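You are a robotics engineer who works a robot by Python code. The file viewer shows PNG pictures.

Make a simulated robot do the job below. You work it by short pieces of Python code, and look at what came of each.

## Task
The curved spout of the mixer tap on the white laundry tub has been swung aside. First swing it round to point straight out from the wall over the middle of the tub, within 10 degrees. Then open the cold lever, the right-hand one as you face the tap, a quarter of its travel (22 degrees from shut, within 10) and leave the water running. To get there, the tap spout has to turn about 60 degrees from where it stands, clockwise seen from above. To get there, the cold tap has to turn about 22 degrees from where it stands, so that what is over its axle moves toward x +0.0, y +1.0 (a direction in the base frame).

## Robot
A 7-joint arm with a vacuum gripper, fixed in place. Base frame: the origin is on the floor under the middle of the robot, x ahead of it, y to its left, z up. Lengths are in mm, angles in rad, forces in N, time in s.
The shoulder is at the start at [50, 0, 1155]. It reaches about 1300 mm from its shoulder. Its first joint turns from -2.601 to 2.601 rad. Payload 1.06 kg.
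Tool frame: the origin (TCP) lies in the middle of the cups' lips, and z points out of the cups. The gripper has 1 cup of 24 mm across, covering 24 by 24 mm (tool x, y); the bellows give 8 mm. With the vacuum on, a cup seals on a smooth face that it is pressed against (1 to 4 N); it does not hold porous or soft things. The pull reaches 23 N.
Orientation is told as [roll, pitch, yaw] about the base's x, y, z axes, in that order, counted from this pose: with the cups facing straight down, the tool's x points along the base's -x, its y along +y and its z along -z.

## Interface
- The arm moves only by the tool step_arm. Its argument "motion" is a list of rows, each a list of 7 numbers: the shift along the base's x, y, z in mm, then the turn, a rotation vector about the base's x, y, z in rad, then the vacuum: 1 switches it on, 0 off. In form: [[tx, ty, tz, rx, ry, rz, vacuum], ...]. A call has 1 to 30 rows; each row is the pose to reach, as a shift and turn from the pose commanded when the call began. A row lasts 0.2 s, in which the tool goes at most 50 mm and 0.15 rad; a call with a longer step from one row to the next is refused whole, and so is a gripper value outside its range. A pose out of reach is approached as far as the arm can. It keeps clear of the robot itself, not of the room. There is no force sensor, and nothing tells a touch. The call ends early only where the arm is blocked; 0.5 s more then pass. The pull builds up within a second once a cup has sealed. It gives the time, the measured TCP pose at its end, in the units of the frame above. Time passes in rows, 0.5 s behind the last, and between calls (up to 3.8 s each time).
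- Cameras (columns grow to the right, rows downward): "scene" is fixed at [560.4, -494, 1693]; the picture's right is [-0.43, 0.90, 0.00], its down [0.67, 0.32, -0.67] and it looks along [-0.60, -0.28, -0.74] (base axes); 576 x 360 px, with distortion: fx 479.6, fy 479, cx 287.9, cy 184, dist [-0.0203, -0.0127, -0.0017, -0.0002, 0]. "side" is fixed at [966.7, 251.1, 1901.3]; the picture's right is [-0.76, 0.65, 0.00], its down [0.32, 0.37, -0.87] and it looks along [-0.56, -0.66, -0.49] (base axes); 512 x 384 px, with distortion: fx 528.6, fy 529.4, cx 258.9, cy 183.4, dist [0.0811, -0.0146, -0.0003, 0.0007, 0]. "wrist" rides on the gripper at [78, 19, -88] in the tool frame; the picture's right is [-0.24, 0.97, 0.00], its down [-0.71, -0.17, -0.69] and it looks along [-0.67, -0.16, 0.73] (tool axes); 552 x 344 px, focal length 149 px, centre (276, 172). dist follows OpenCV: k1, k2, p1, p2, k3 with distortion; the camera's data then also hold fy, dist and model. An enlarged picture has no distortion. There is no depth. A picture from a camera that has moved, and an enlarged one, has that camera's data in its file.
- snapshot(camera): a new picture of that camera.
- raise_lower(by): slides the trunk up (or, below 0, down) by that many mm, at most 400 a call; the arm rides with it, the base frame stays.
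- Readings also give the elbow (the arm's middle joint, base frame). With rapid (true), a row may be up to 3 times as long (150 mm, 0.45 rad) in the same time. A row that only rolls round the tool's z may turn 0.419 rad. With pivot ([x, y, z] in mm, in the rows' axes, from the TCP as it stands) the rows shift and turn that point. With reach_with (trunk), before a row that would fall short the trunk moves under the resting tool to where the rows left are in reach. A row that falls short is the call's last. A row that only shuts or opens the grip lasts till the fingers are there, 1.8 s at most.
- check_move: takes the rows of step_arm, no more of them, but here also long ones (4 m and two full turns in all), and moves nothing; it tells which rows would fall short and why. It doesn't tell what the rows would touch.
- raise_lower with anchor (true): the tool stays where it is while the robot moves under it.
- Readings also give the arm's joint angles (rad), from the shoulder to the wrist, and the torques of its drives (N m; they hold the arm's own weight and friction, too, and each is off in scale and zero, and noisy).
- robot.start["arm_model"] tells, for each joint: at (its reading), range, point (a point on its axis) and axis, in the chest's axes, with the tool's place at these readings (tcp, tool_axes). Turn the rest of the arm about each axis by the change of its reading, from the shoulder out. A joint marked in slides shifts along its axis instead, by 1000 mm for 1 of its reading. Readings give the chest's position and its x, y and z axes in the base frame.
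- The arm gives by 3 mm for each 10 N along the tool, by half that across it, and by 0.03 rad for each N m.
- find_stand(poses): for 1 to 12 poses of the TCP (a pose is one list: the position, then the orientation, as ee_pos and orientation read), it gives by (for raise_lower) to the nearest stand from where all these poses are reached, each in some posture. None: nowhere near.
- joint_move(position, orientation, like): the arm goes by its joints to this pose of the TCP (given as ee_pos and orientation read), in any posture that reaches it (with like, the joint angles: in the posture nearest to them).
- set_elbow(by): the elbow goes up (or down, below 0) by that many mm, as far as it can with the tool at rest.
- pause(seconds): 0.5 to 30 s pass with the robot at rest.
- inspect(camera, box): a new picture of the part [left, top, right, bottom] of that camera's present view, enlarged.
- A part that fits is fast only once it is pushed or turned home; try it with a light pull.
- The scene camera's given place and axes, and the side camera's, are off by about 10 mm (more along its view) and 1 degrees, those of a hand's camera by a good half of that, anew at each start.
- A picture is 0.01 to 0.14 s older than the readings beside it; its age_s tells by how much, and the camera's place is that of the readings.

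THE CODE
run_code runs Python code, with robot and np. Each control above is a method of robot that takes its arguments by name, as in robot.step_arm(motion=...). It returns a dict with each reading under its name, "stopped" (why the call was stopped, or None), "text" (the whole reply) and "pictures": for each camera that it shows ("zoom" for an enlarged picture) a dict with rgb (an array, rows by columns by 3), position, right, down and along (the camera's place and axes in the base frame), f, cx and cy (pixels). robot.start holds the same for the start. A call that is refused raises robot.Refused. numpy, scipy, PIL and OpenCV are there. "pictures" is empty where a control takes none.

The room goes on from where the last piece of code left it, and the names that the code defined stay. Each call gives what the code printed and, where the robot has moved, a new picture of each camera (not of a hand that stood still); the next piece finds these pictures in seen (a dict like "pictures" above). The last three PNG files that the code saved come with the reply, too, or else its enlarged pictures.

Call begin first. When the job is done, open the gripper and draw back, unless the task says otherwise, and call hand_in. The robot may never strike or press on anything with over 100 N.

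Request:
begin()

```text
The code runs in /workdir/runs/start0.
clock: 0.0
ee_pos: [162.9, -924.9, 1202.7]
orientation: [0.001, 0.0, 0.0]
joint angles: [1.449, 1.824, 0.26, 0.222, 0.0, -1.824, -1.449]
joint torques: [-1.37, 21.54, 8.81, 4.51, 0.2, 0.03, 0.76]
elbow: [148.9, -829.6, 1373.0]
trunk travel left (down, up): [-650.0, 60.0]
chest position: [0.1, -0.3, 1153.6]
chest axes: [[1.0, -0.0002, 0.0001], [0.0002, 1.0, 0.0001], [-0.0001, -0.0001, 1.0]]
at 0 s; pictures: scene, wrist, side
```

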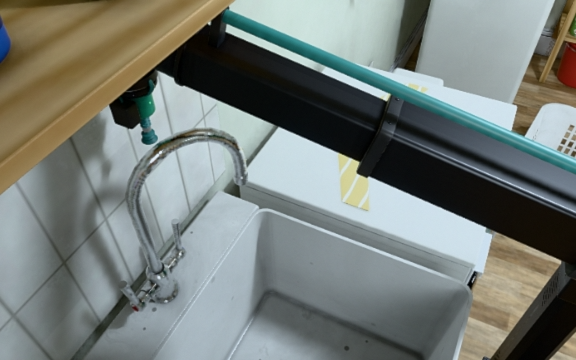

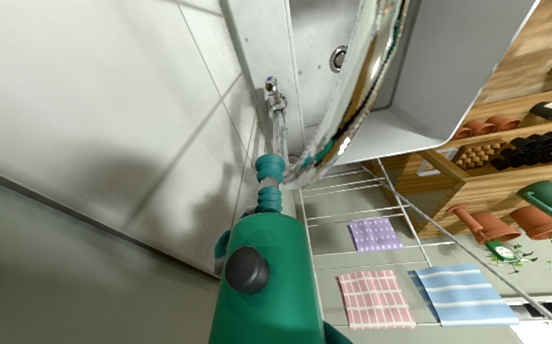

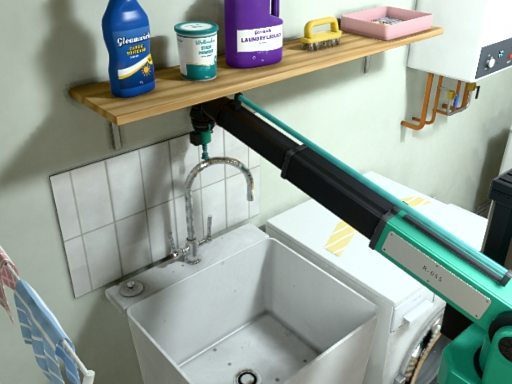

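```python
import json
s=robot.start
for k,v in s.items():
    if k!='pictures': print(k, v)
for c,p in s['pictures'].items():
    print(c,{k:(v if k!='rgb' else v.shape) for k,v in p.items()})
r1=robot.inspect(camera='scene',box=[90,100,290,340])
r2=robot.inspect(camera='side',box=[140,120,290,290])
for r in (r1,r2):
    print({k:(v if k!='rgb' else v.shape) for k,v in r['pictures']['zoom'].items()})
```

```text
stopped None
text clock: 0.0
ee_pos: [162.9, -924.9, 1202.7]
orientation: [0.001, 0.0, 0.0]
joint angles: [1.449, 1.824, 0.26, 0.222, 0.0, -1.824, -1.449]
joint torques: [-1.37, 21.54, 8.81, 4.51, 0.2, 0.03, 0.76]
elbow: [148.9, -829.6, 1373.0]
trunk travel left (down, up): [-650.0, 60.0]
chest position: [0.1, -0.3, 1153.6]
chest axes: [[1.0, -0.0002, 0.0001], [0.0002, 1.0, 0.0001], [-0.0001, -0.0001, 1.0]]
clock 0.0
ee_pos [162.9, -924.9, 1202.7]
orientation [0.001, 0.0, 0.0]
joint angles [1.449, 1.824, 0.26, 0.222, 0.0, -1.824, -1.449]
joint torques [-1.37, 21.54, 8.81, 4.51, 0.2, 0.03, 0.76]
elbow [148.9, -829.6, 1373.0]
trunk travel left (down, up) [-650.0, 60.0]
chest position [0.1, -0.3, 1153.6]
chest axes [[1.0, -0.0002, 0.0001], [0.0002, 1.0, 0.0001], [-0.0001, -0.0001, 1.0]]
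arm_model {'at': [1.44932, 1.82422, 0.2604, 0.22218, 0.0, -1.82422, -1.44915], 'range': [[-2.56563, 2.56563], [0.66323, 2.40855], [0.0, 0.31416], [0.0, 0.31416], [-2.86234, 2.86234], [-2.00713, 2.00713], [-3.00197, 3.00197]], 'point': [[50.1, 0.1, -129.9], [50.1, 0.1, 0.1], [122.9, -596.0, 155.7], [151.3, -828.7, 216.5], [151.3, -828.7, 216.5], [163.0, -924.8, 241.6], [163.0, -924.8, 176.6]], 'axis': [[-0.0001, -0.0001, -1.0], [-0.9926, -0.1212, 0.0001], [0.1173, -0.9609, 0.2509], [0.1173, -0.9609, 0.2509], [0.1173, -0.9609, 0.2509], [-0.9926, -0.1212, 0.0001], [-0.0001, -0.0001, -1.0]], 'slides': [False, False, True, True, False, False, False], 'tcp': [163.0, -924.8, 48.6], 'tool_axes': [[-1.0, 0.0002, 0.0001], [0.0002, 1.0, -0.0001], [-0.0001, -0.0001, -1.0]]}
scene {'position': array([ 560.4, -494. , 1693. ]), 'right': array([-0.4261,  0.9047,  0.    ]), 'down': array([ 0.6729,  0.3169, -0.6684]), 'along': array([-0.6047, -0.2848, -0.7438]), 'f': 479.6, 'cx': 287.9, 'cy': 184.0, 'fy': 479.0, 'dist': array([-0.0203, -0.0127, -0.0017, -0.0002,  0.    ]), 'model': 'radial', 'age_s': 0.126, 'rgb': (360, 576, 3)}
wrist {'position': array([  85.1, -906.2, 1290.9]), 'right': array([ 2.353e-01,  9.719e-01, -7.000e-04]), 'down': array([ 0.7077, -0.1708,  0.6856]), 'along': array([ 0.6662, -0.1618, -0.728 ]), 'f': 148.9, 'cx': 276.0, 'cy': 172.0, 'age_s': 0.021, 'rgb': (344, 552, 3)}
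side {'position': array([ 966.7,  251.1, 1901.3]), 'right': array([-0.7626,  0.6468,  0.    ]), 'down': array([ 0.318 ,  0.3749, -0.8708]), 'along': array([-0.5633, -0.6641, -0.4916]), 'f': 528.6, 'cx': 258.9, 'cy': 183.4, 'fy': 529.4, 'dist': array([ 0.0811, -0.0146, -0.0003,  0.0007,  0.    ]), 'model': 'radial', 'age_s': 0.069, 'rgb': (384, 512, 3)}
{'position': array([ 560.4, -494. , 1693. ]), 'right': array([-0.4261,  0.9047,  0.    ]), 'down': array([ 0.6729,  0.3169, -0.6684]), 'along': array([-0.6047, -0.2848, -0.7438]), 'f': 710.3, 'cx': 434.0, 'cy': 124.8, 'age_s': 0.126, 'rgb': (358, 576, 3)}
{'position': array([ 966.7,  251.1, 1901.3]), 'right': array([-0.7626,  0.6468,  0.    ]), 'down': array([ 0.318 ,  0.3749, -0.8708]), 'along': array([-0.5633, -0.6641, -0.4916]), 'f': 1199.4, 'cx': 355.0, 'cy': 143.3, 'age_s': 0.069, 'rgb': (384, 512, 3)}
at 0 s; pictures: 002_zoom.png, 003_zoom.png
```

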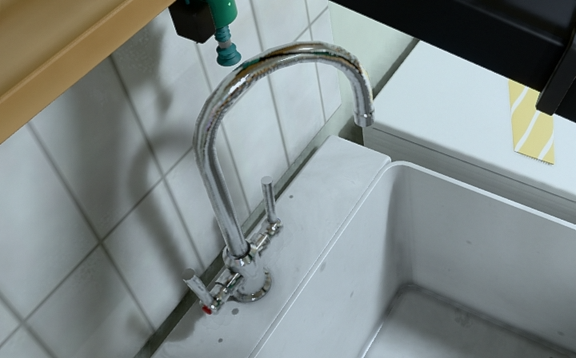

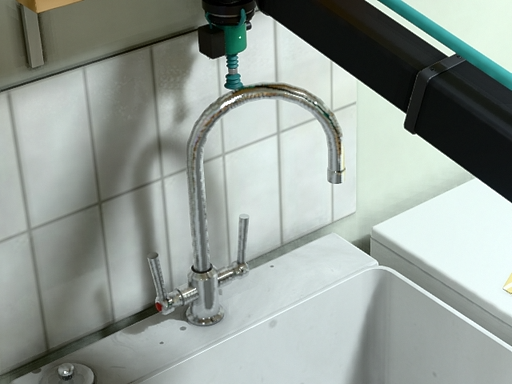

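```python
import cv2
from PIL import Image
Z={}
def zoom(cam,box,name=None):
    r=robot.inspect(camera=cam,box=box)
    p=r['pictures']['zoom']
    if name: Z[name]=p
    return p
def ray(p,u,v):
    f=p['f']; fy=p.get('fy',f)
    if 'dist' in p:
        K=np.array([[f,0,p['cx']],[0,fy,p['cy']],[0,0,1]])
        x,y=cv2.undistortPoints(np.array([[[u,v]]],float),K,np.array(p['dist']))[0,0]
    else:
        x=(u-p['cx'])/f;y=(v-p['cy'])/fy
    d=x*np.array(p['right'])+y*np.array(p['down'])+np.array(p['along'])
    return np.array(p['position'],float),d/np.linalg.norm(d)
def proj(p,X):
    d=np.array(X,float)-p['position']
    x,y,z=d@p['right'],d@p['down'],d@p['along']
    x/=z;y/=z
    if 'dist' in p:
        k1,k2,p1,p2,k3=p['dist'];r2=x*x+y*y
        s=1+k1*r2+k2*r2*r2+k3*r2**3
        x,y=x*s+2*p1*x*y+p2*(r2+2*x*x),y*s+p1*(r2+2*y*y)+2*p2*x*y
    return np.array([p['f']*x+p['cx'],p.get('fy',p['f'])*y+p['cy']])
def tri(*rays):
    A=np.zeros((3,3));b=np.zeros(3)
    for o,d in rays:
        M=np.eye(3)-np.outer(d,d);A+=M;b+=M@o
    X=np.linalg.solve(A,b)
    return X,[float(np.linalg.norm(np.cross(X-o,d))) for o,d in rays]
def save(p,name,s=2):
    im=Image.fromarray(p['rgb'].astype(np.uint8));im=im.resize((im.width*s,im.height*s),Image.LANCZOS);im.save(name)
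a=zoom('scene',[105,210,217,320],'sc_base')
b=zoom('side',[155,205,235,275],'sd_base')
c=zoom('wrist',[230,60,330,160],'w_base')
save(a,'a.png');save(b,'b.png');save(c,'c.png')
for p in (a,b,c): print({k:(v if k!='rgb' else v.shape) for k,v in p.items()})
```

```text
{'position': array([ 560.4, -494. , 1693. ]), 'right': array([-0.4261,  0.9047,  0.    ]), 'down': array([ 0.6729,  0.3169, -0.6684]), 'along': array([-0.6047, -0.2848, -0.7438]), 'f': 1547.6, 'cx': 699.3, 'cy': -84.3, 'age_s': 0.126, 'rgb': (358, 576, 3)}
{'position': array([ 966.7,  251.1, 1901.3]), 'right': array([-0.7626,  0.6468,  0.    ]), 'down': array([ 0.318 ,  0.3749, -0.8708]), 'along': array([-0.5633, -0.6641, -0.4916]), 'f': 2912.3, 'cx': 607.0, 'cy': -118.6, 'age_s': 0.069, 'rgb': (384, 512, 3)}
{'position': array([  85.1, -906.2, 1290.9]), 'right': array([ 2.353e-01,  9.719e-01, -7.000e-04]), 'down': array([ 0.7077, -0.1708,  0.6856]), 'along': array([ 0.6662, -0.1618, -0.728 ]), 'f': 512.3, 'cx': 262.2, 'cy': 385.3, 'age_s': 0.021, 'rgb': (344, 552, 3)}
at 0 s; pictures: a.png, b.png, c.png
```

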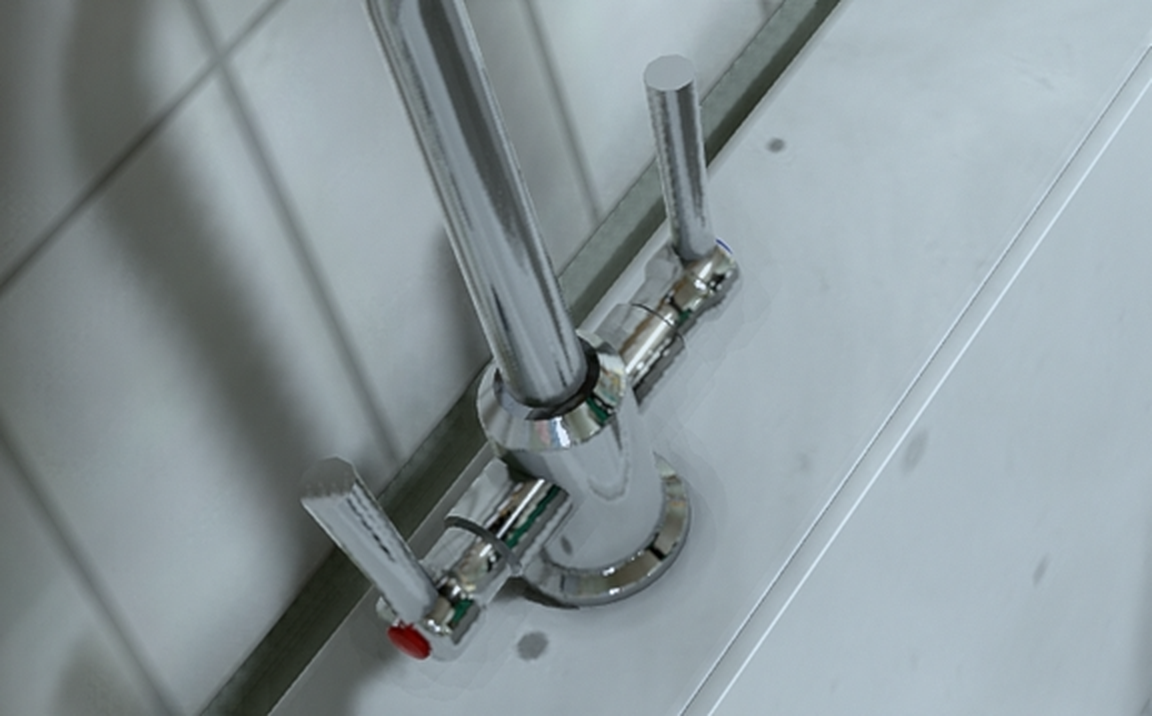

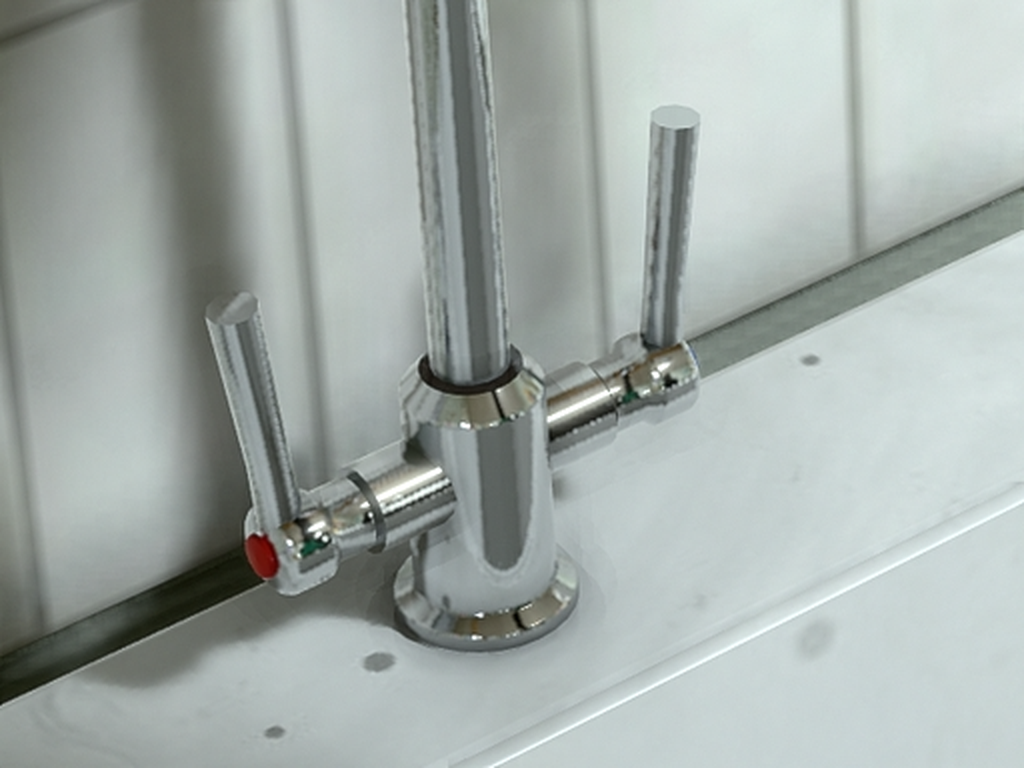

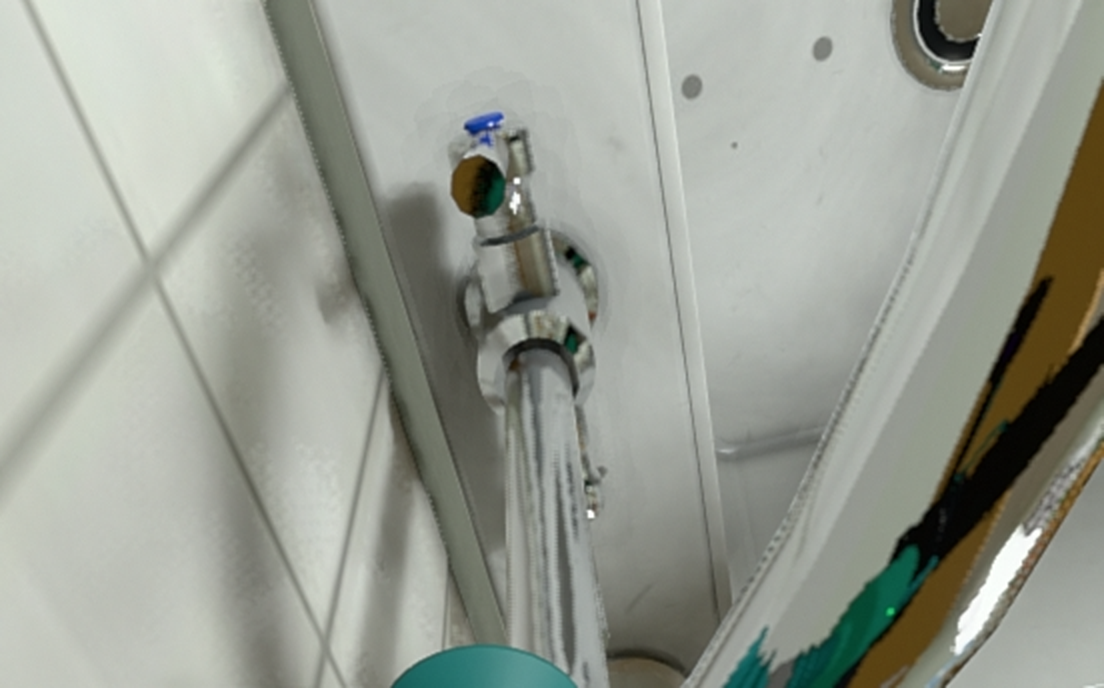

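```python
a=zoom('scene',[100,70,260,200],'sc_top')
b=zoom('side',[175,95,275,210],'sd_top')
save(a,'a.png');save(b,'b.png')
for p in (a,b): print(proj(p,[162.9,-924.9,1202.7])*2)
for n,(u1,u2) in {'coldtip':((668,73),(675,117)),'hottip':((328,479),(232,307)),'red':((408,641),(260,556)),'spot':((532,645),(378,661)),'spot2':((776,145),(810,360)),'collar':((547,375),(470,368))}.items():
    print(n,tri(ray(Z['sc_base'],u1[0]/2,u1[1]/2),ray(Z['sd_base'],u2[0]/2,u2[1]/2)))
print(tri(ray(Z['sc_base'],334,36.5),ray(Z['sd_base'],337.5,58.5),ray(Z['w_base'],238.5,92.5)))
```

```text
[372.7209874  351.74886022]
[406.80616509 391.92459755]
coldtip (array([ 176.01539178, -907.1104428 , 1001.56673075]), [7.625617069566493, 7.625617069566578])
hottip (array([ 315.42573147, -920.06420783,  989.88797999]), [7.585193285112992, 7.585193285112952])
red (array([ 316.62875119, -917.43500267,  907.16964068]), [6.974249990652311, 6.974249990652392])
spot (array([ 287.60547385, -908.16178852,  861.28825637]), [6.83365286761201, 6.833652867612142])
spot2 (array([ 113.23405669, -934.42767843,  873.93265178]), [7.548478838811284, 7.548478838811299])
collar (array([ 245.61803834, -913.57249163,  941.8999503 ]), [7.632655534291912, 7.632655534291908])
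(array([ 156.6362504 , -933.27714854,  974.16062063]), [11.737757135140848, 9.133806388265732, 3.8321296409797228])
at 0 s; pictures: a.png, b.png
```

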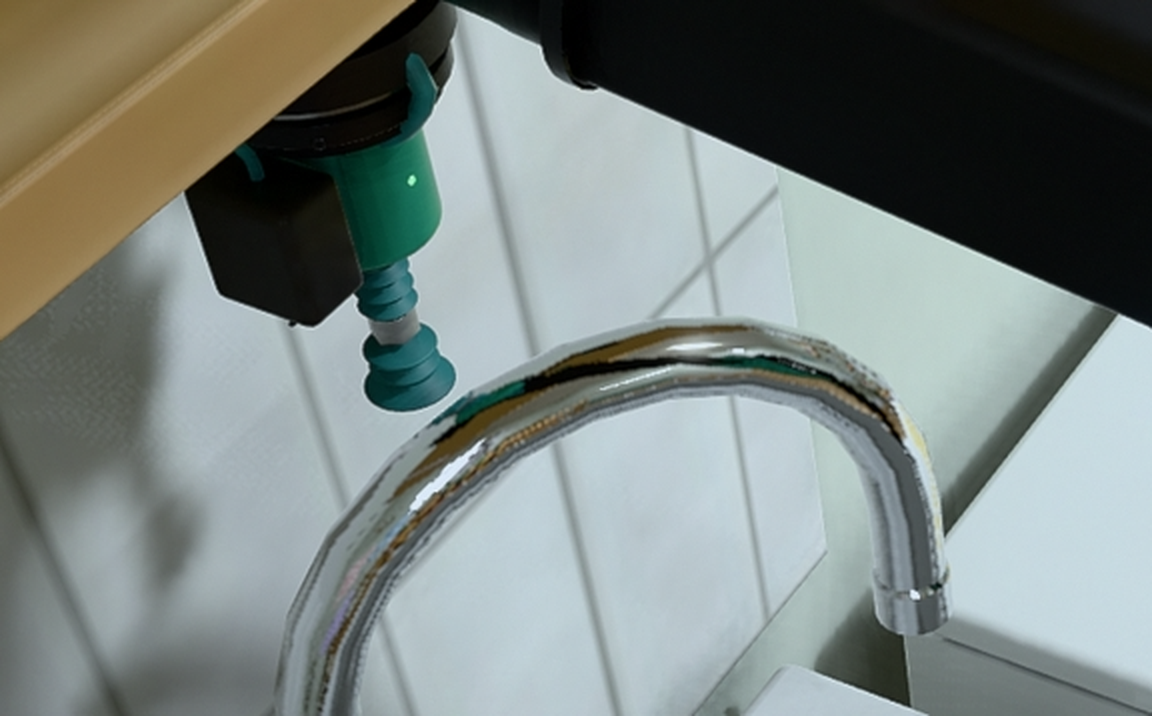

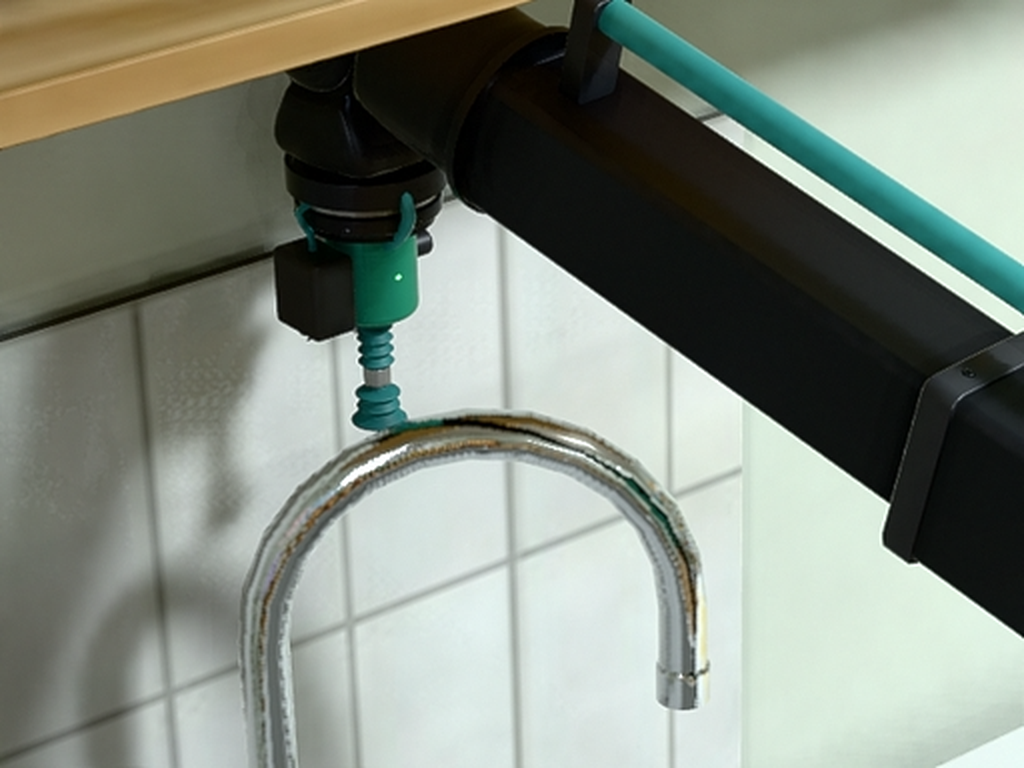

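```python
from scipy.optimize import least_squares
from scipy.spatial.transform import Rotation as R
def norm_uv(p,u,v):
    # coordinates in a 2x saved picture -> normalized
    return np.array([((u+0.5)/2-0.5-p['cx'])/p['f'],((v+0.5)/2-0.5-p['cy'])/p['f']])
CAM0={c:(np.array(s['pictures'][c]['position'],float),np.array([s['pictures'][c][k] for k in('right','down','along')],float)) for c in('scene','side')}
known=[] # (cam, xy, X)
ties={} # name -> list of (cam,xy)
def K(cam,zn,uv,X): known.append((cam,norm_uv(Z[zn],*uv),np.array(X,float)))
def T(n,cam,zn,uv): ties.setdefault(n,[]).append((cam,norm_uv(Z[zn],*uv)))
K('scene','sc_top',(409,380),[162.9,-924.9,1202.7]);K('side','sd_top',(380,418),[162.9,-924.9,1202.7])
for n,(u1,u2) in {'coldtip':((668,73),(675,117)),'hottip':((328,479),(232,307)),'red':((408,641),(260,556)),'spot':((532,645),(378,661)),'spot2':((776,145),(810,360)),'collar':((547,375),(470,368))}.items():
    T(n,'scene','sc_base',u1);T(n,'side','sd_base',u2)
T('outlet','scene','sc_top',(914,612));T('outlet','side','sd_top',(683,699))
T('tile1','scene','sc_top',(710,258));T('tile1','side','sd_top',(672,494))
T('led','scene','sc_top',(411,181));T('led','side','sd_top',(398,277))
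def campose(c,x):
    o,M=CAM0[c]
    return o+x[:3],M@R.from_rotvec(x[3:6]).as_matrix().T
def pn(cp,X):
    d=cp[1]@(X-cp[0]);return d[:2]/d[2]
def nray(cp,xy):
    d=cp[1].T@np.array([xy[0],xy[1],1]);return cp[0],d/np.linalg.norm(d)
def fit():
    global CP,P
    names=list(ties)
    X0=[tri(*[nray(CAM0[c],xy) for c,xy in ties[n]])[0] for n in names]
    def res(x):
        cp={'scene':campose('scene',x[:6]),'side':campose('side',x[6:12])}
        r=[x[0:3]/10,x[3:6]/0.015,x[6:9]/10,x[9:12]/0.015]
        for c,xy,X in known: r.append((pn(cp[c],X)-xy)/0.001)
        for i,n in enumerate(names):
            for c,xy in ties[n]: r.append((pn(cp[c],x[12+3*i:15+3*i])-xy)/0.001)
        return np.concatenate(r)
    o=least_squares(res,np.concatenate([np.zeros(12)]+X0),x_scale='jac')
    x=o.x
    CP={'scene':campose('scene',x[:6]),'side':campose('side',x[6:12])}
    P={n:x[12+3*i:15+3*i] for i,n in enumerate(names)}
    print('cams',x[:12].round(4));print('res',o.fun.round(1))
    for n in names: print(n,P[n].round(1))
fit()
```

```text
cams [ 3.3052e+00 -4.6621e+00  1.5181e+00 -5.3000e-03  9.3000e-03  5.2000e-03
 -3.5878e+00  8.3830e-01  2.5675e+00 -6.8000e-03 -1.3000e-03 -8.8000e-03]
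res [ 0.3 -0.5  0.2 -0.4  0.6  0.3 -0.4  0.1  0.3 -0.5 -0.1 -0.6 -0.1  0.
  0.1 -0.1  0.  -0.  -0.1  0.  -0.   0.   0.  -0.   0.1 -0.  -0.1  0.
  0.  -0.  -0.1  0.  -0.1  0.1  0.2 -0.1 -0.1  0.   0.1 -0.   0.  -0.
 -0.   0.   0.1 -0.2 -0.3  0.2 -0.1  0.1  0.2 -0.2]
coldtip [ 160.8 -922.5  998.3]
hottip [ 307.9 -926.   997.2]
red [ 308.6 -924.4  913.9]
spot [ 278.3 -917.1  865.6]
spot2 [  95.1 -952.4  867.3]
collar [ 234.8 -924.1  944. ]
outlet [  71.7 -827.  1064.8]
tile1 [ -50.6 -981.9 1067.6]
led [ 162.3 -905.1 1277.8]
at 0 s; pictures: none, as the robot has not moved
```

```python
def zr(cam,zn,uv): return nray(CP[cam],norm_uv(Z[zn],*uv))
def hit(r,p0,n):
    o,d=r;n=np.array(n,float);return o+d*((np.array(p0)-o)@n)/(d@n)
AX=P['collar'].copy();e=P['outlet']-AX;e[2]=0;print(np.linalg.norm(e),np.degrees(np.arctan2(e[1],e[0])));e/=np.linalg.norm(e);n=np.array([e[1],-e[0],0])
for uv in [(268,740),(265,620),(290,530),(370,458),(480,430),(570,452),(650,520),(680,590),(683,680)]:
    X=hit(zr('side','sd_top',uv),AX,n);print(uv,((X-AX)@e).round(1),X[2].round(1))
print('gripper')
T0=np.array([162.9,-924.9,1202.7]);d=T0-CP['side'][0];d[2]=0;d/=np.linalg.norm(d);rt=np.array([d[1],-d[0],0])
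for nm,uv in {'cupL':(352,418),'cupR':(408,418),'stemL':(364,378),'stemR':(390,378),'b2L':(357,340),'b2R':(394,340),'greenR':(419,308),'greenRtop':(416,235),'boxL':(277,315),'boxLt':(274,255),'flL':(287,175),'flR':(443,180),'wristL':(274,125),'knob':(433,243)}.items():
    X=hit(zr('side','sd_top',uv),T0,d);print(nm,((X-T0)@rt).round(1),(X[2]-T0[2]).round(1))
a=zoom('side',[180,90,240,165],'g1');b=zoom('scene',[100,65,190,155],'g2')
```

```text
189.83686127364817 149.21660524160987
(268, 740) -0.2 1064.1
(265, 620) 2.8 1126.3
(290, 530) 16.8 1170.2
(370, 458) 53.7 1202.2
(480, 430) 102.2 1211.3
(570, 452) 141.3 1196.9
(650, 520) 176.3 1159.5
(680, 590) 189.3 1122.4
(683, 680) 190.1 1075.0
gripper
cupL -12.4 0.7
cupR 12.3 -0.9
stemL -6.0 20.0
stemR 5.4 19.3
b2L -8.0 38.6
b2R 8.1 37.7
greenR 19.8 52.4
greenRtop 20.3 87.1
boxL -42.0 52.7
boxLt -41.3 81.1
flL -33.3 117.9
flR 33.1 112.1
wristL -37.2 140.9
knob 27.4 82.9
at 0 s; pictures: 009_zoom.png, 010_zoom.png
```

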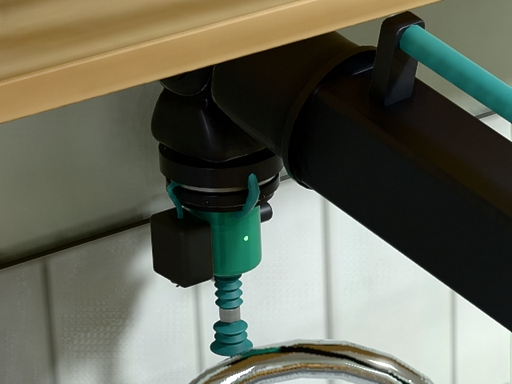

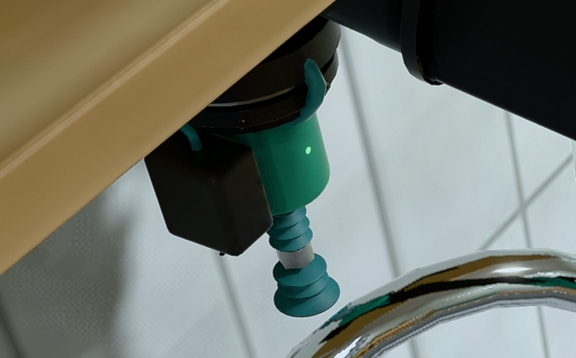

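```python
R0=np.diag([-1.,1,-1])
cmd_p=np.array(s['ee_pos'],float);cmd_R=R.from_euler('xyz',[0,0,0])
last=None
def rows_for(wps,step=15,rstep=0.08):
    rows=[];p0,r0=cmd_p.copy(),cmd_R
    for p,r in wps:
        p=np.array(p,float);dr=(r*r0.inv()).as_rotvec()
        k=max(1,int(np.ceil(max(np.linalg.norm(p-p0)/step,np.linalg.norm(dr)/rstep)-1e-6)))
        for i in range(1,k+1):
            pi=p0+(p-p0)*i/k;ri=R.from_rotvec(dr*i/k)*r0
            rows.append([*map(float,pi-cmd_p),*map(float,(ri*cmd_R.inv()).as_rotvec()),0])
        p0,r0=p,r
    return rows
def go(wps,step=15,rstep=0.08):
    global cmd_p,cmd_R,last
    rows=rows_for(wps,step,rstep);assert len(rows)<=30,len(rows)
    last=robot.step_arm(motion=rows)
    cmd_p=np.array(wps[-1][0],float);cmd_R=wps[-1][1]
    err=np.array(last['ee_pos'])-cmd_p
    er=(R.from_euler('xyz',last['orientation'])*cmd_R.inv()).as_rotvec()
    print('stopped',last['stopped'],'pos',last['ee_pos'],'ori',last['orientation'],'err',err.round(1),er.round(3));print(' q',last['joint angles'],'\n tau',last['joint torques'],'chest',last['chest position'])
    if last['stopped']: print(last['text'])
    return last
def Rz(deg): return R.from_euler('z',deg,degrees=True)
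def spose(th,back,z=1186,rad=95):
    t=np.radians(th);e=np.array([np.cos(t),np.sin(t),0]);n=np.array([e[1],-e[0],0])
    p=AX+rad*e-back*n;p[2]=z
    return p,Rz(th-180)
p1,r1=spose(149.2,38,1203)
print(p1)
print(robot.check_move(motion=rows_for([(p1,r1)]+[spose(t,18) for t in (149,130,110,90)],50,0.15))['text'])
go([(p1,r1)])
a=zoom('scene',[100,70,260,200],'sc1');b=zoom('side',[175,95,275,210],'sd1')
save(a,'a.png');save(b,'b.png')
E1=np.array(last['ee_pos'])
def pz(cam,zn,X):
    xy=pn(CP[cam],np.array(X,float));p=Z[zn];return ((xy*p['f']+[p['cx'],p['cy']])+0.5)*2-0.5
print(pz('scene','sc1',E1),pz('side','sd1',E1))
```

```text
[ 133.73294996 -908.13034477 1203.        ]
every row is in reach
stopped None pos [134.4, -909.2, 1202.9] ori [-0.002, 0.0, -0.54] err [ 0.7 -1.1 -0.1] [-0.002  0.001 -0.002]
 q [1.478, 1.829, 0.251, 0.213, 0.0, -1.829, -0.937] 
 tau [-1.99, 21.69, 9.21, 5.39, 0.17, -0.07, 0.76] chest [0.1, -0.3, 1153.6]
[515.42486162 334.30067455] [452.85996527 410.28683276]
at 2 s; pictures: scene, wrist, side, a.png, b.png
```

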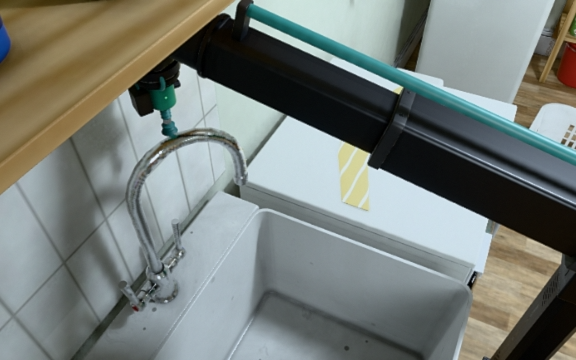

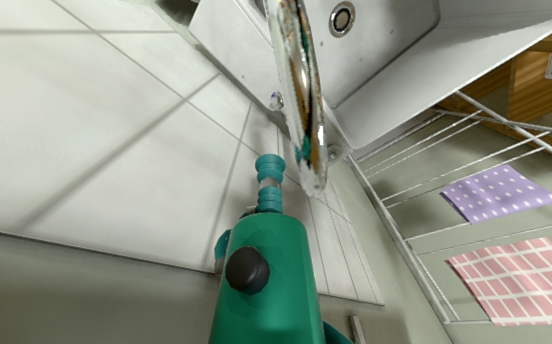

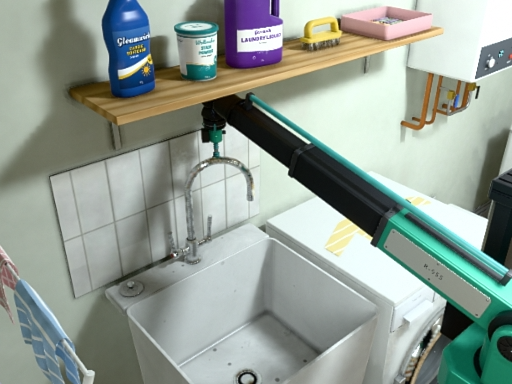

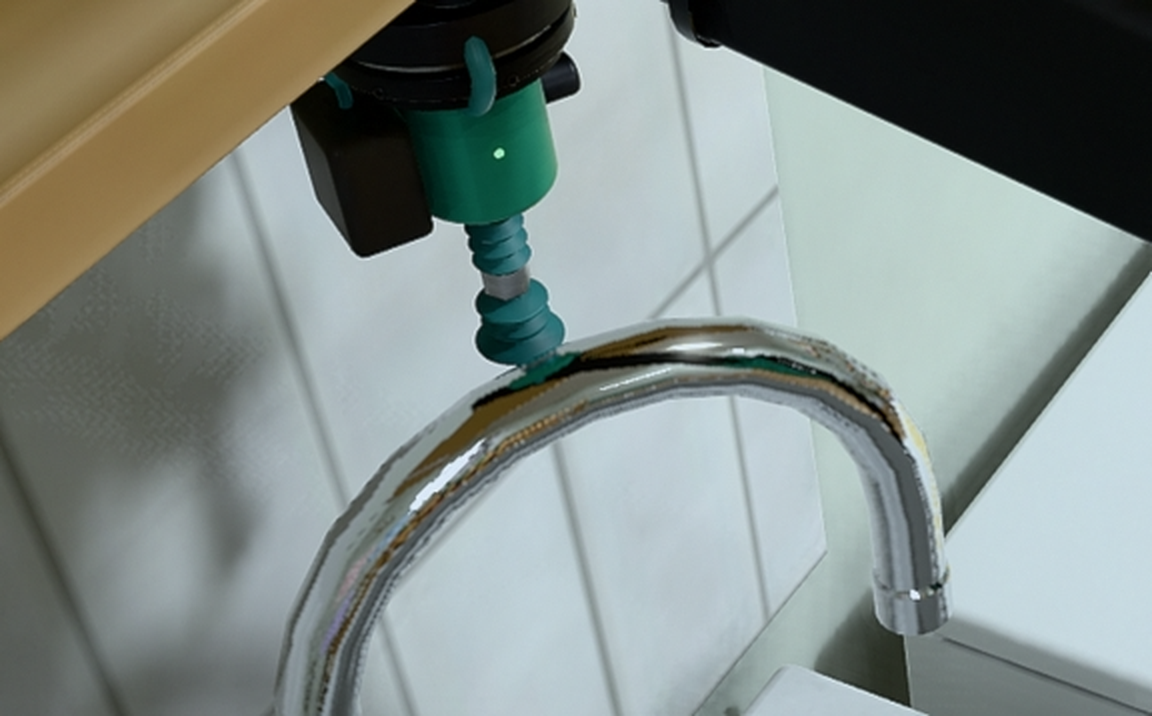

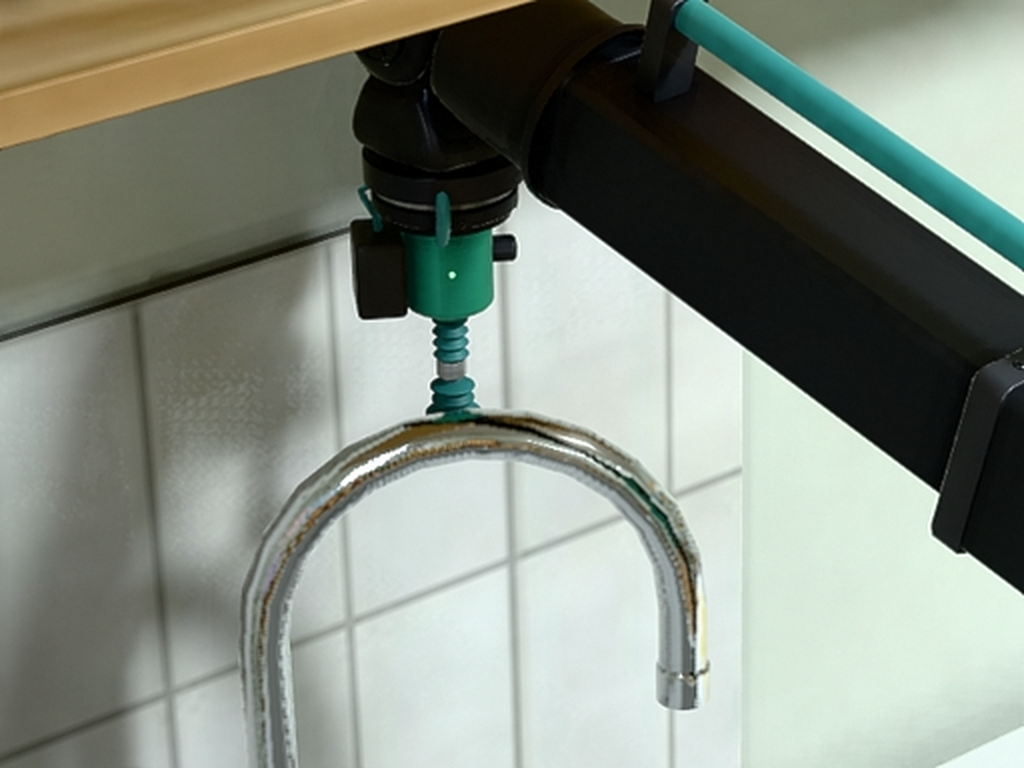

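```python
K('scene','sc1',(520,335),E1);K('side','sd1',(453,410),E1)
go([spose(149.2,38,1185),spose(149.2,22,1185)],step=8)
go([spose(t,18,1185) for t in np.arange(149,128,-2.5)],step=5)
a=zoom('scene',[100,70,300,240],'sc2');b=zoom('side',[175,95,295,225],'sd2')
save(a,'a.png');save(b,'b.png')
E2=np.array(last['ee_pos'])
print(pz('scene','sc2',E2),pz('side','sd2',E2))
```

```text
stopped None pos [141.4, -894.3, 1182.6] ori [0.001, 0.0, -0.537] err [-0.5  0.1 -2.4] [ 0.001 -0.001  0.001]
 q [1.468, 1.813, 0.241, 0.204, 0.0, -1.813, -0.93] 
 tau [-2.21, 21.11, 9.16, 4.7, 0.35, -0.07, 0.7] chest [-0.0, -0.4, 1153.6]
stopped None pos [161.2, -862.0, 1185.5] ori [0.0, 0.004, -0.892] err [ 0.2 -0.4  0.5] [ 0.003  0.003 -0.002]
 q [1.442, 1.822, 0.227, 0.19, 0.0, -1.827, -0.552] 
 tau [-1.72, 19.76, 9.47, 4.1, 0.21, 0.05, 0.74] chest [-0.0, -0.4, 1153.6]
[519.74833101 373.59223298] [415.81377153 442.46138578]
at 5 s; pictures: scene, wrist, side, a.png, b.png
```

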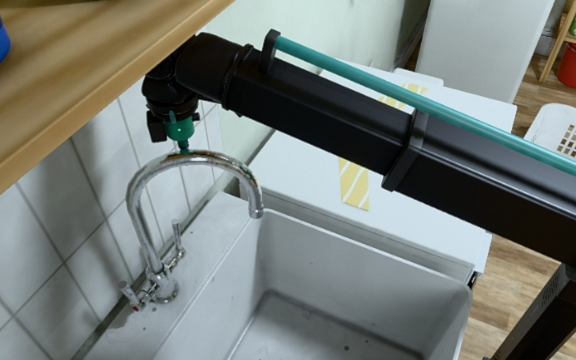

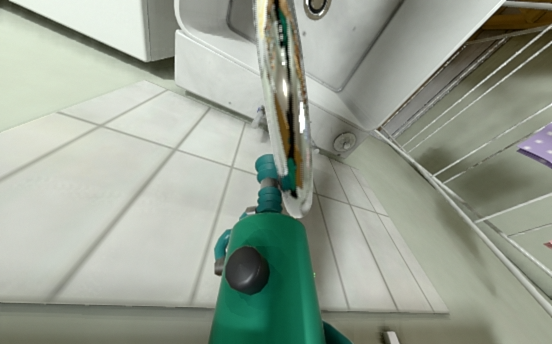

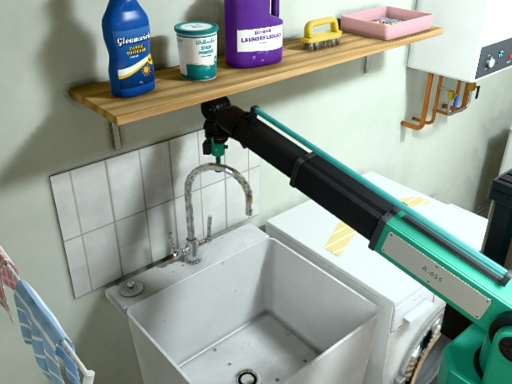

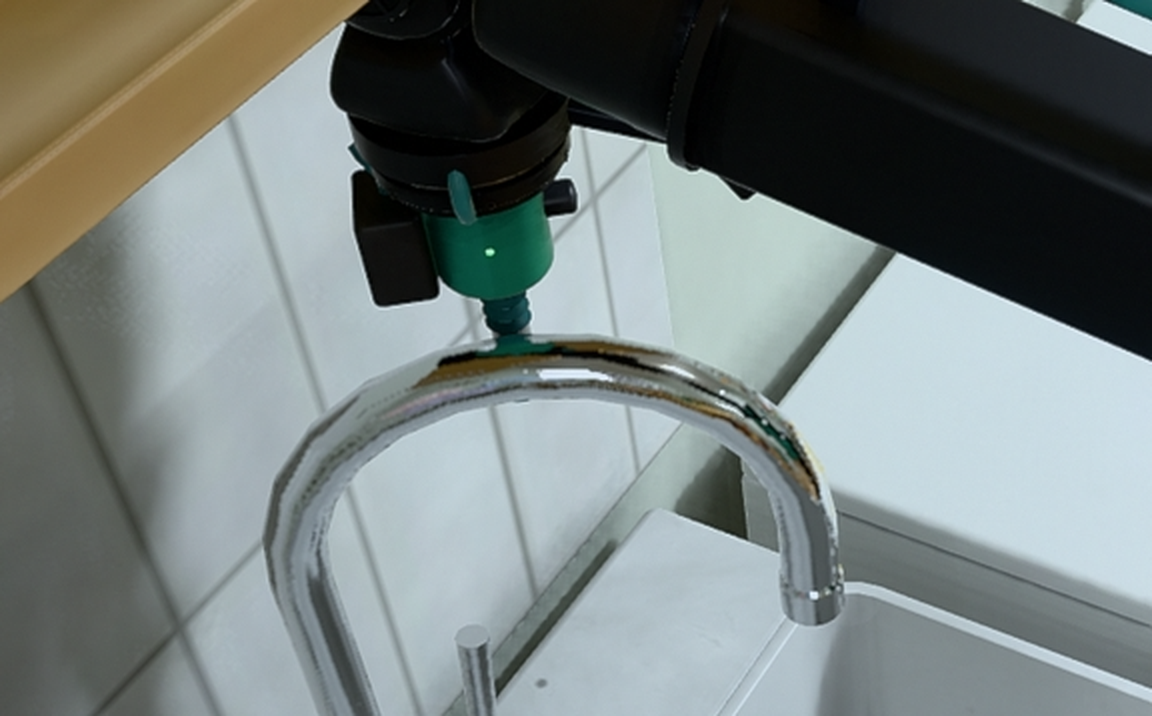

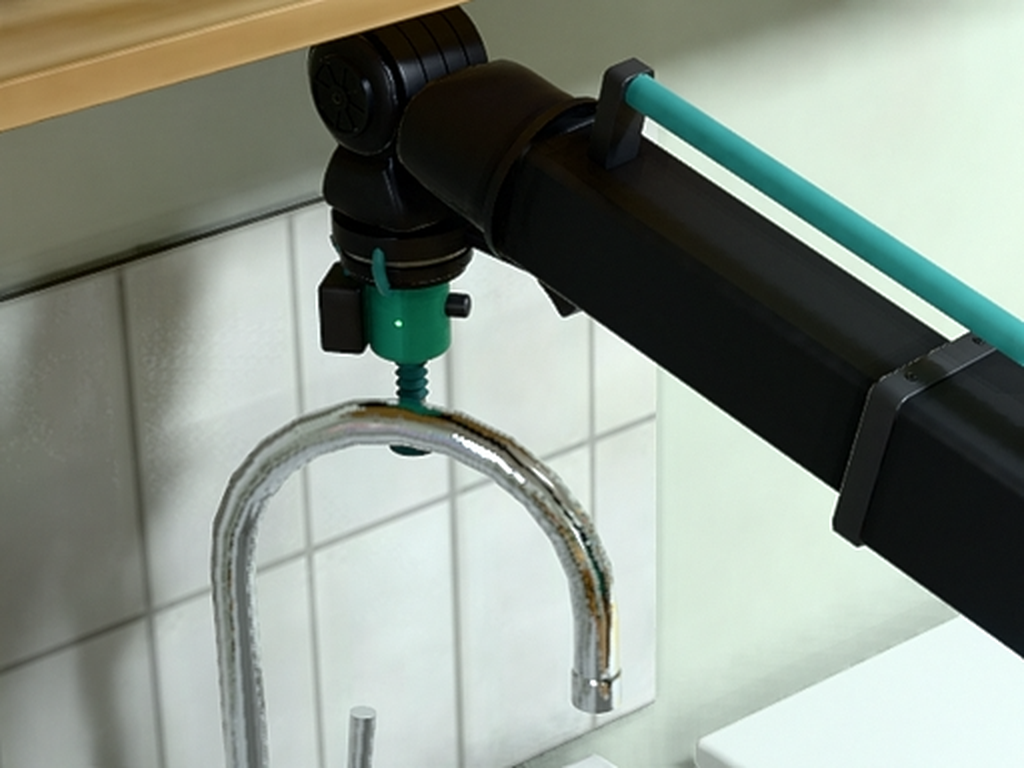

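```python
def sang(z1,u1,z2,u2):
    X,r=tri(zr('scene',z1,u1),zr('side',z2,u2));d=X-AX
    print('outlet',X.round(1),np.round(r,1),'rad',np.hypot(*d[:2]).round(1),'ang',np.degrees(np.arctan2(d[1],d[0])).round(1))
sang('sc2',(814,609),'sd2',(596,701))
go([spose(t,18,1185) for t in np.linspace(127,98,13)],step=6)
a=zoom('scene',[100,100,320,300],'sc3');b=zoom('side',[150,110,290,270],'sd3')
save(a,'a.png');save(b,'b.png')
E3=np.array(last['ee_pos'])
print(pz('scene','sc3',E3),pz('side','sd3',E3))
```

```text
outlet [ 129.6 -764.7 1067.6] [0.6 0.6] rad 191.0 ang 123.4
stopped None pos [202.5, -833.8, 1185.5] ori [0.003, 0.004, -1.433] err [-1.2 -1.2  0.5] [ 0.004 -0.002 -0.002]
 q [1.389, 1.829, 0.216, 0.18, 0.003, -1.833, 0.044] 
 tau [-2.59, 19.2, 9.35, 4.82, 0.35, 0.18, 0.67] chest [-0.0, -0.2, 1153.6]
[494.53684155 295.04606863] [478.53597068 326.06975205]
at 8 s; pictures: scene, wrist, side, a.png, b.png
```

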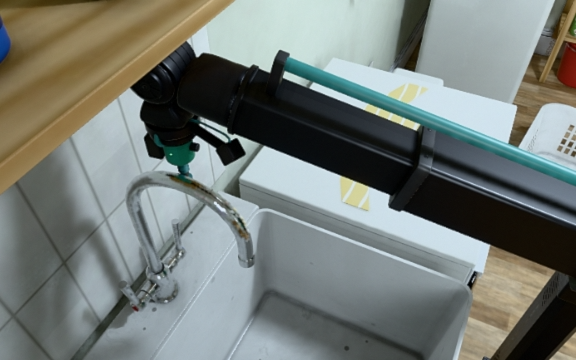

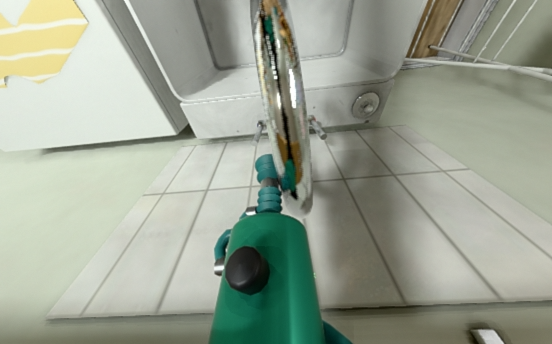

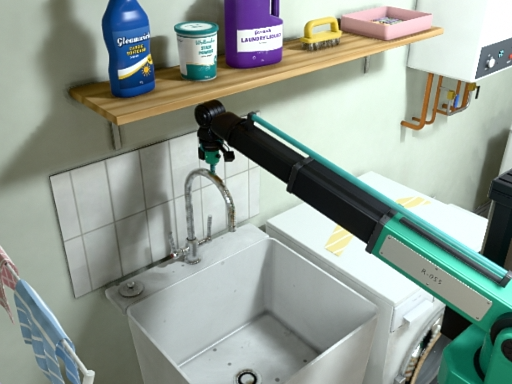

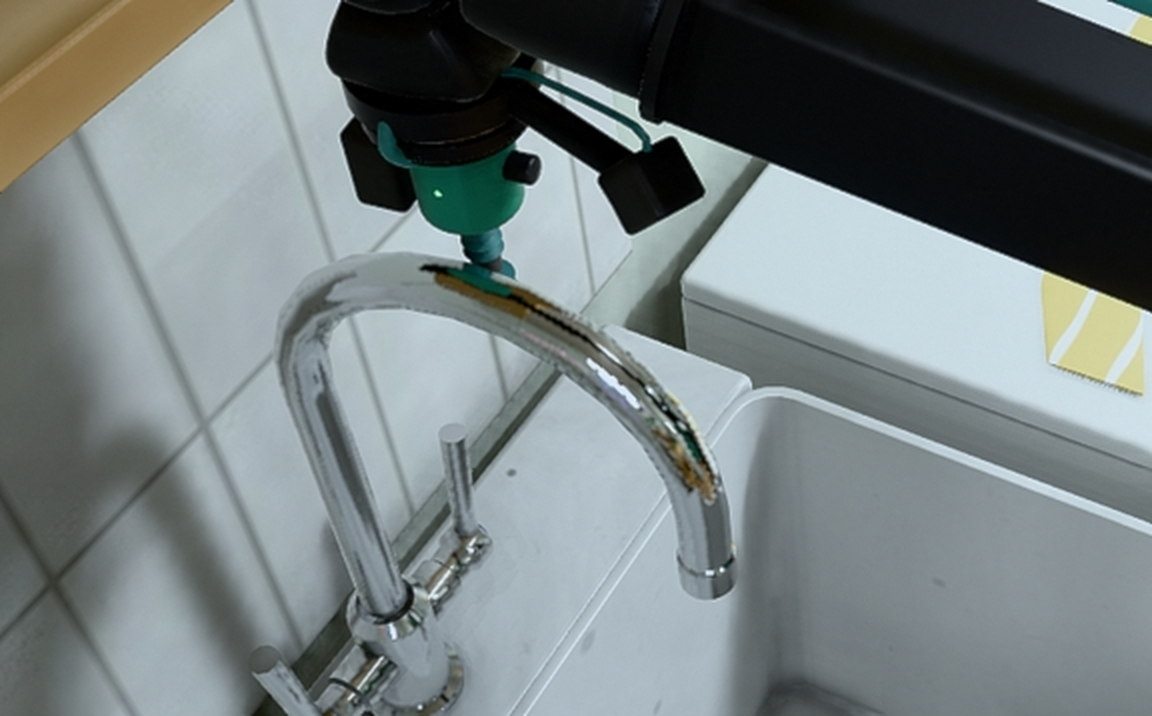

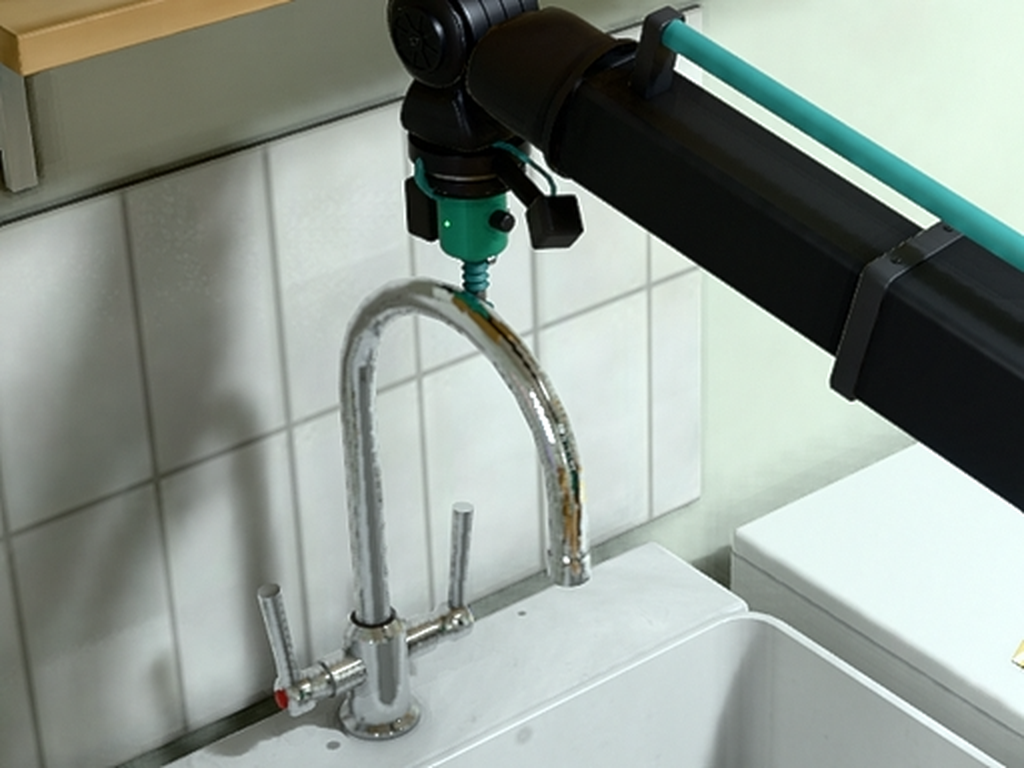

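```python
sang('sc3',(708,580),'sd3',(571,576))
d=P['hottip']-P['coldtip'];print(np.degrees(np.arctan2(d[1],d[0]))+90)
# deck edge direction
for cam,zn,uvs in (('scene','sc_base',[(680,714),(1150,50)]),('side','sd_base',[(505,766),(1022,497)])):
    A,B=[hit(zr(cam,zn,uv),[0,0,866],[0,0,1]) for uv in uvs];d=A-B;print(A.round(1),B.round(1),np.degrees(np.arctan2(d[1],d[0]))+90)
```

```text
outlet [ 217.3 -734.7 1064.5] [1.3 1.3] rad 190.2 ang 95.3
88.61950973222399
[ 277.9 -865.4  866. ] [   5.3 -860.2  866. ] 88.9096201154202
[ 277.9 -853.6  866. ] [  89.7 -855.9  866. ] 90.705900372348
at 8 s; pictures: none, as the robot has not moved
```

```python
go([spose(t,18,1185) for t in np.linspace(97,92.5,5)],step=6)
go([spose(92.5,60,1185)],step=10)
a=zoom('scene',[100,100,320,300],'sc4');b=zoom('side',[150,110,290,270],'sd4')
save(a,'a.png');save(b,'b.png')
E4=np.array(last['ee_pos'])
print(pz('scene','sc4',E4),pz('side','sd4',E4))
```

```text
stopped None pos [213.6, -828.9, 1186.1] ori [0.001, 0.002, -1.524] err [0.9 1.1 1.1] [ 0.002 -0.001  0.003]
 q [1.377, 1.829, 0.215, 0.18, 0.0, -1.831, 0.147] 
 tau [-2.18, 19.43, 9.04, 4.31, 0.51, -0.18, 0.75] chest [0.1, -0.3, 1153.6]
stopped None pos [172.4, -833.2, 1185.7] ori [0.0, 0.0, -1.527] err [ 1.7 -1.4  0.7] [0. 0. 0.]
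 q [1.426, 1.831, 0.213, 0.178, 0.0, -1.833, 0.098] 
 tau [-2.08, 19.38, 9.02, 5.22, 0.09, -0.06, 0.73] chest [0.1, -0.3, 1153.6]
[536.1475481  247.22177684] [519.80594121 310.16271395]
at 11 s; pictures: scene, wrist, side, a.png, b.png
```

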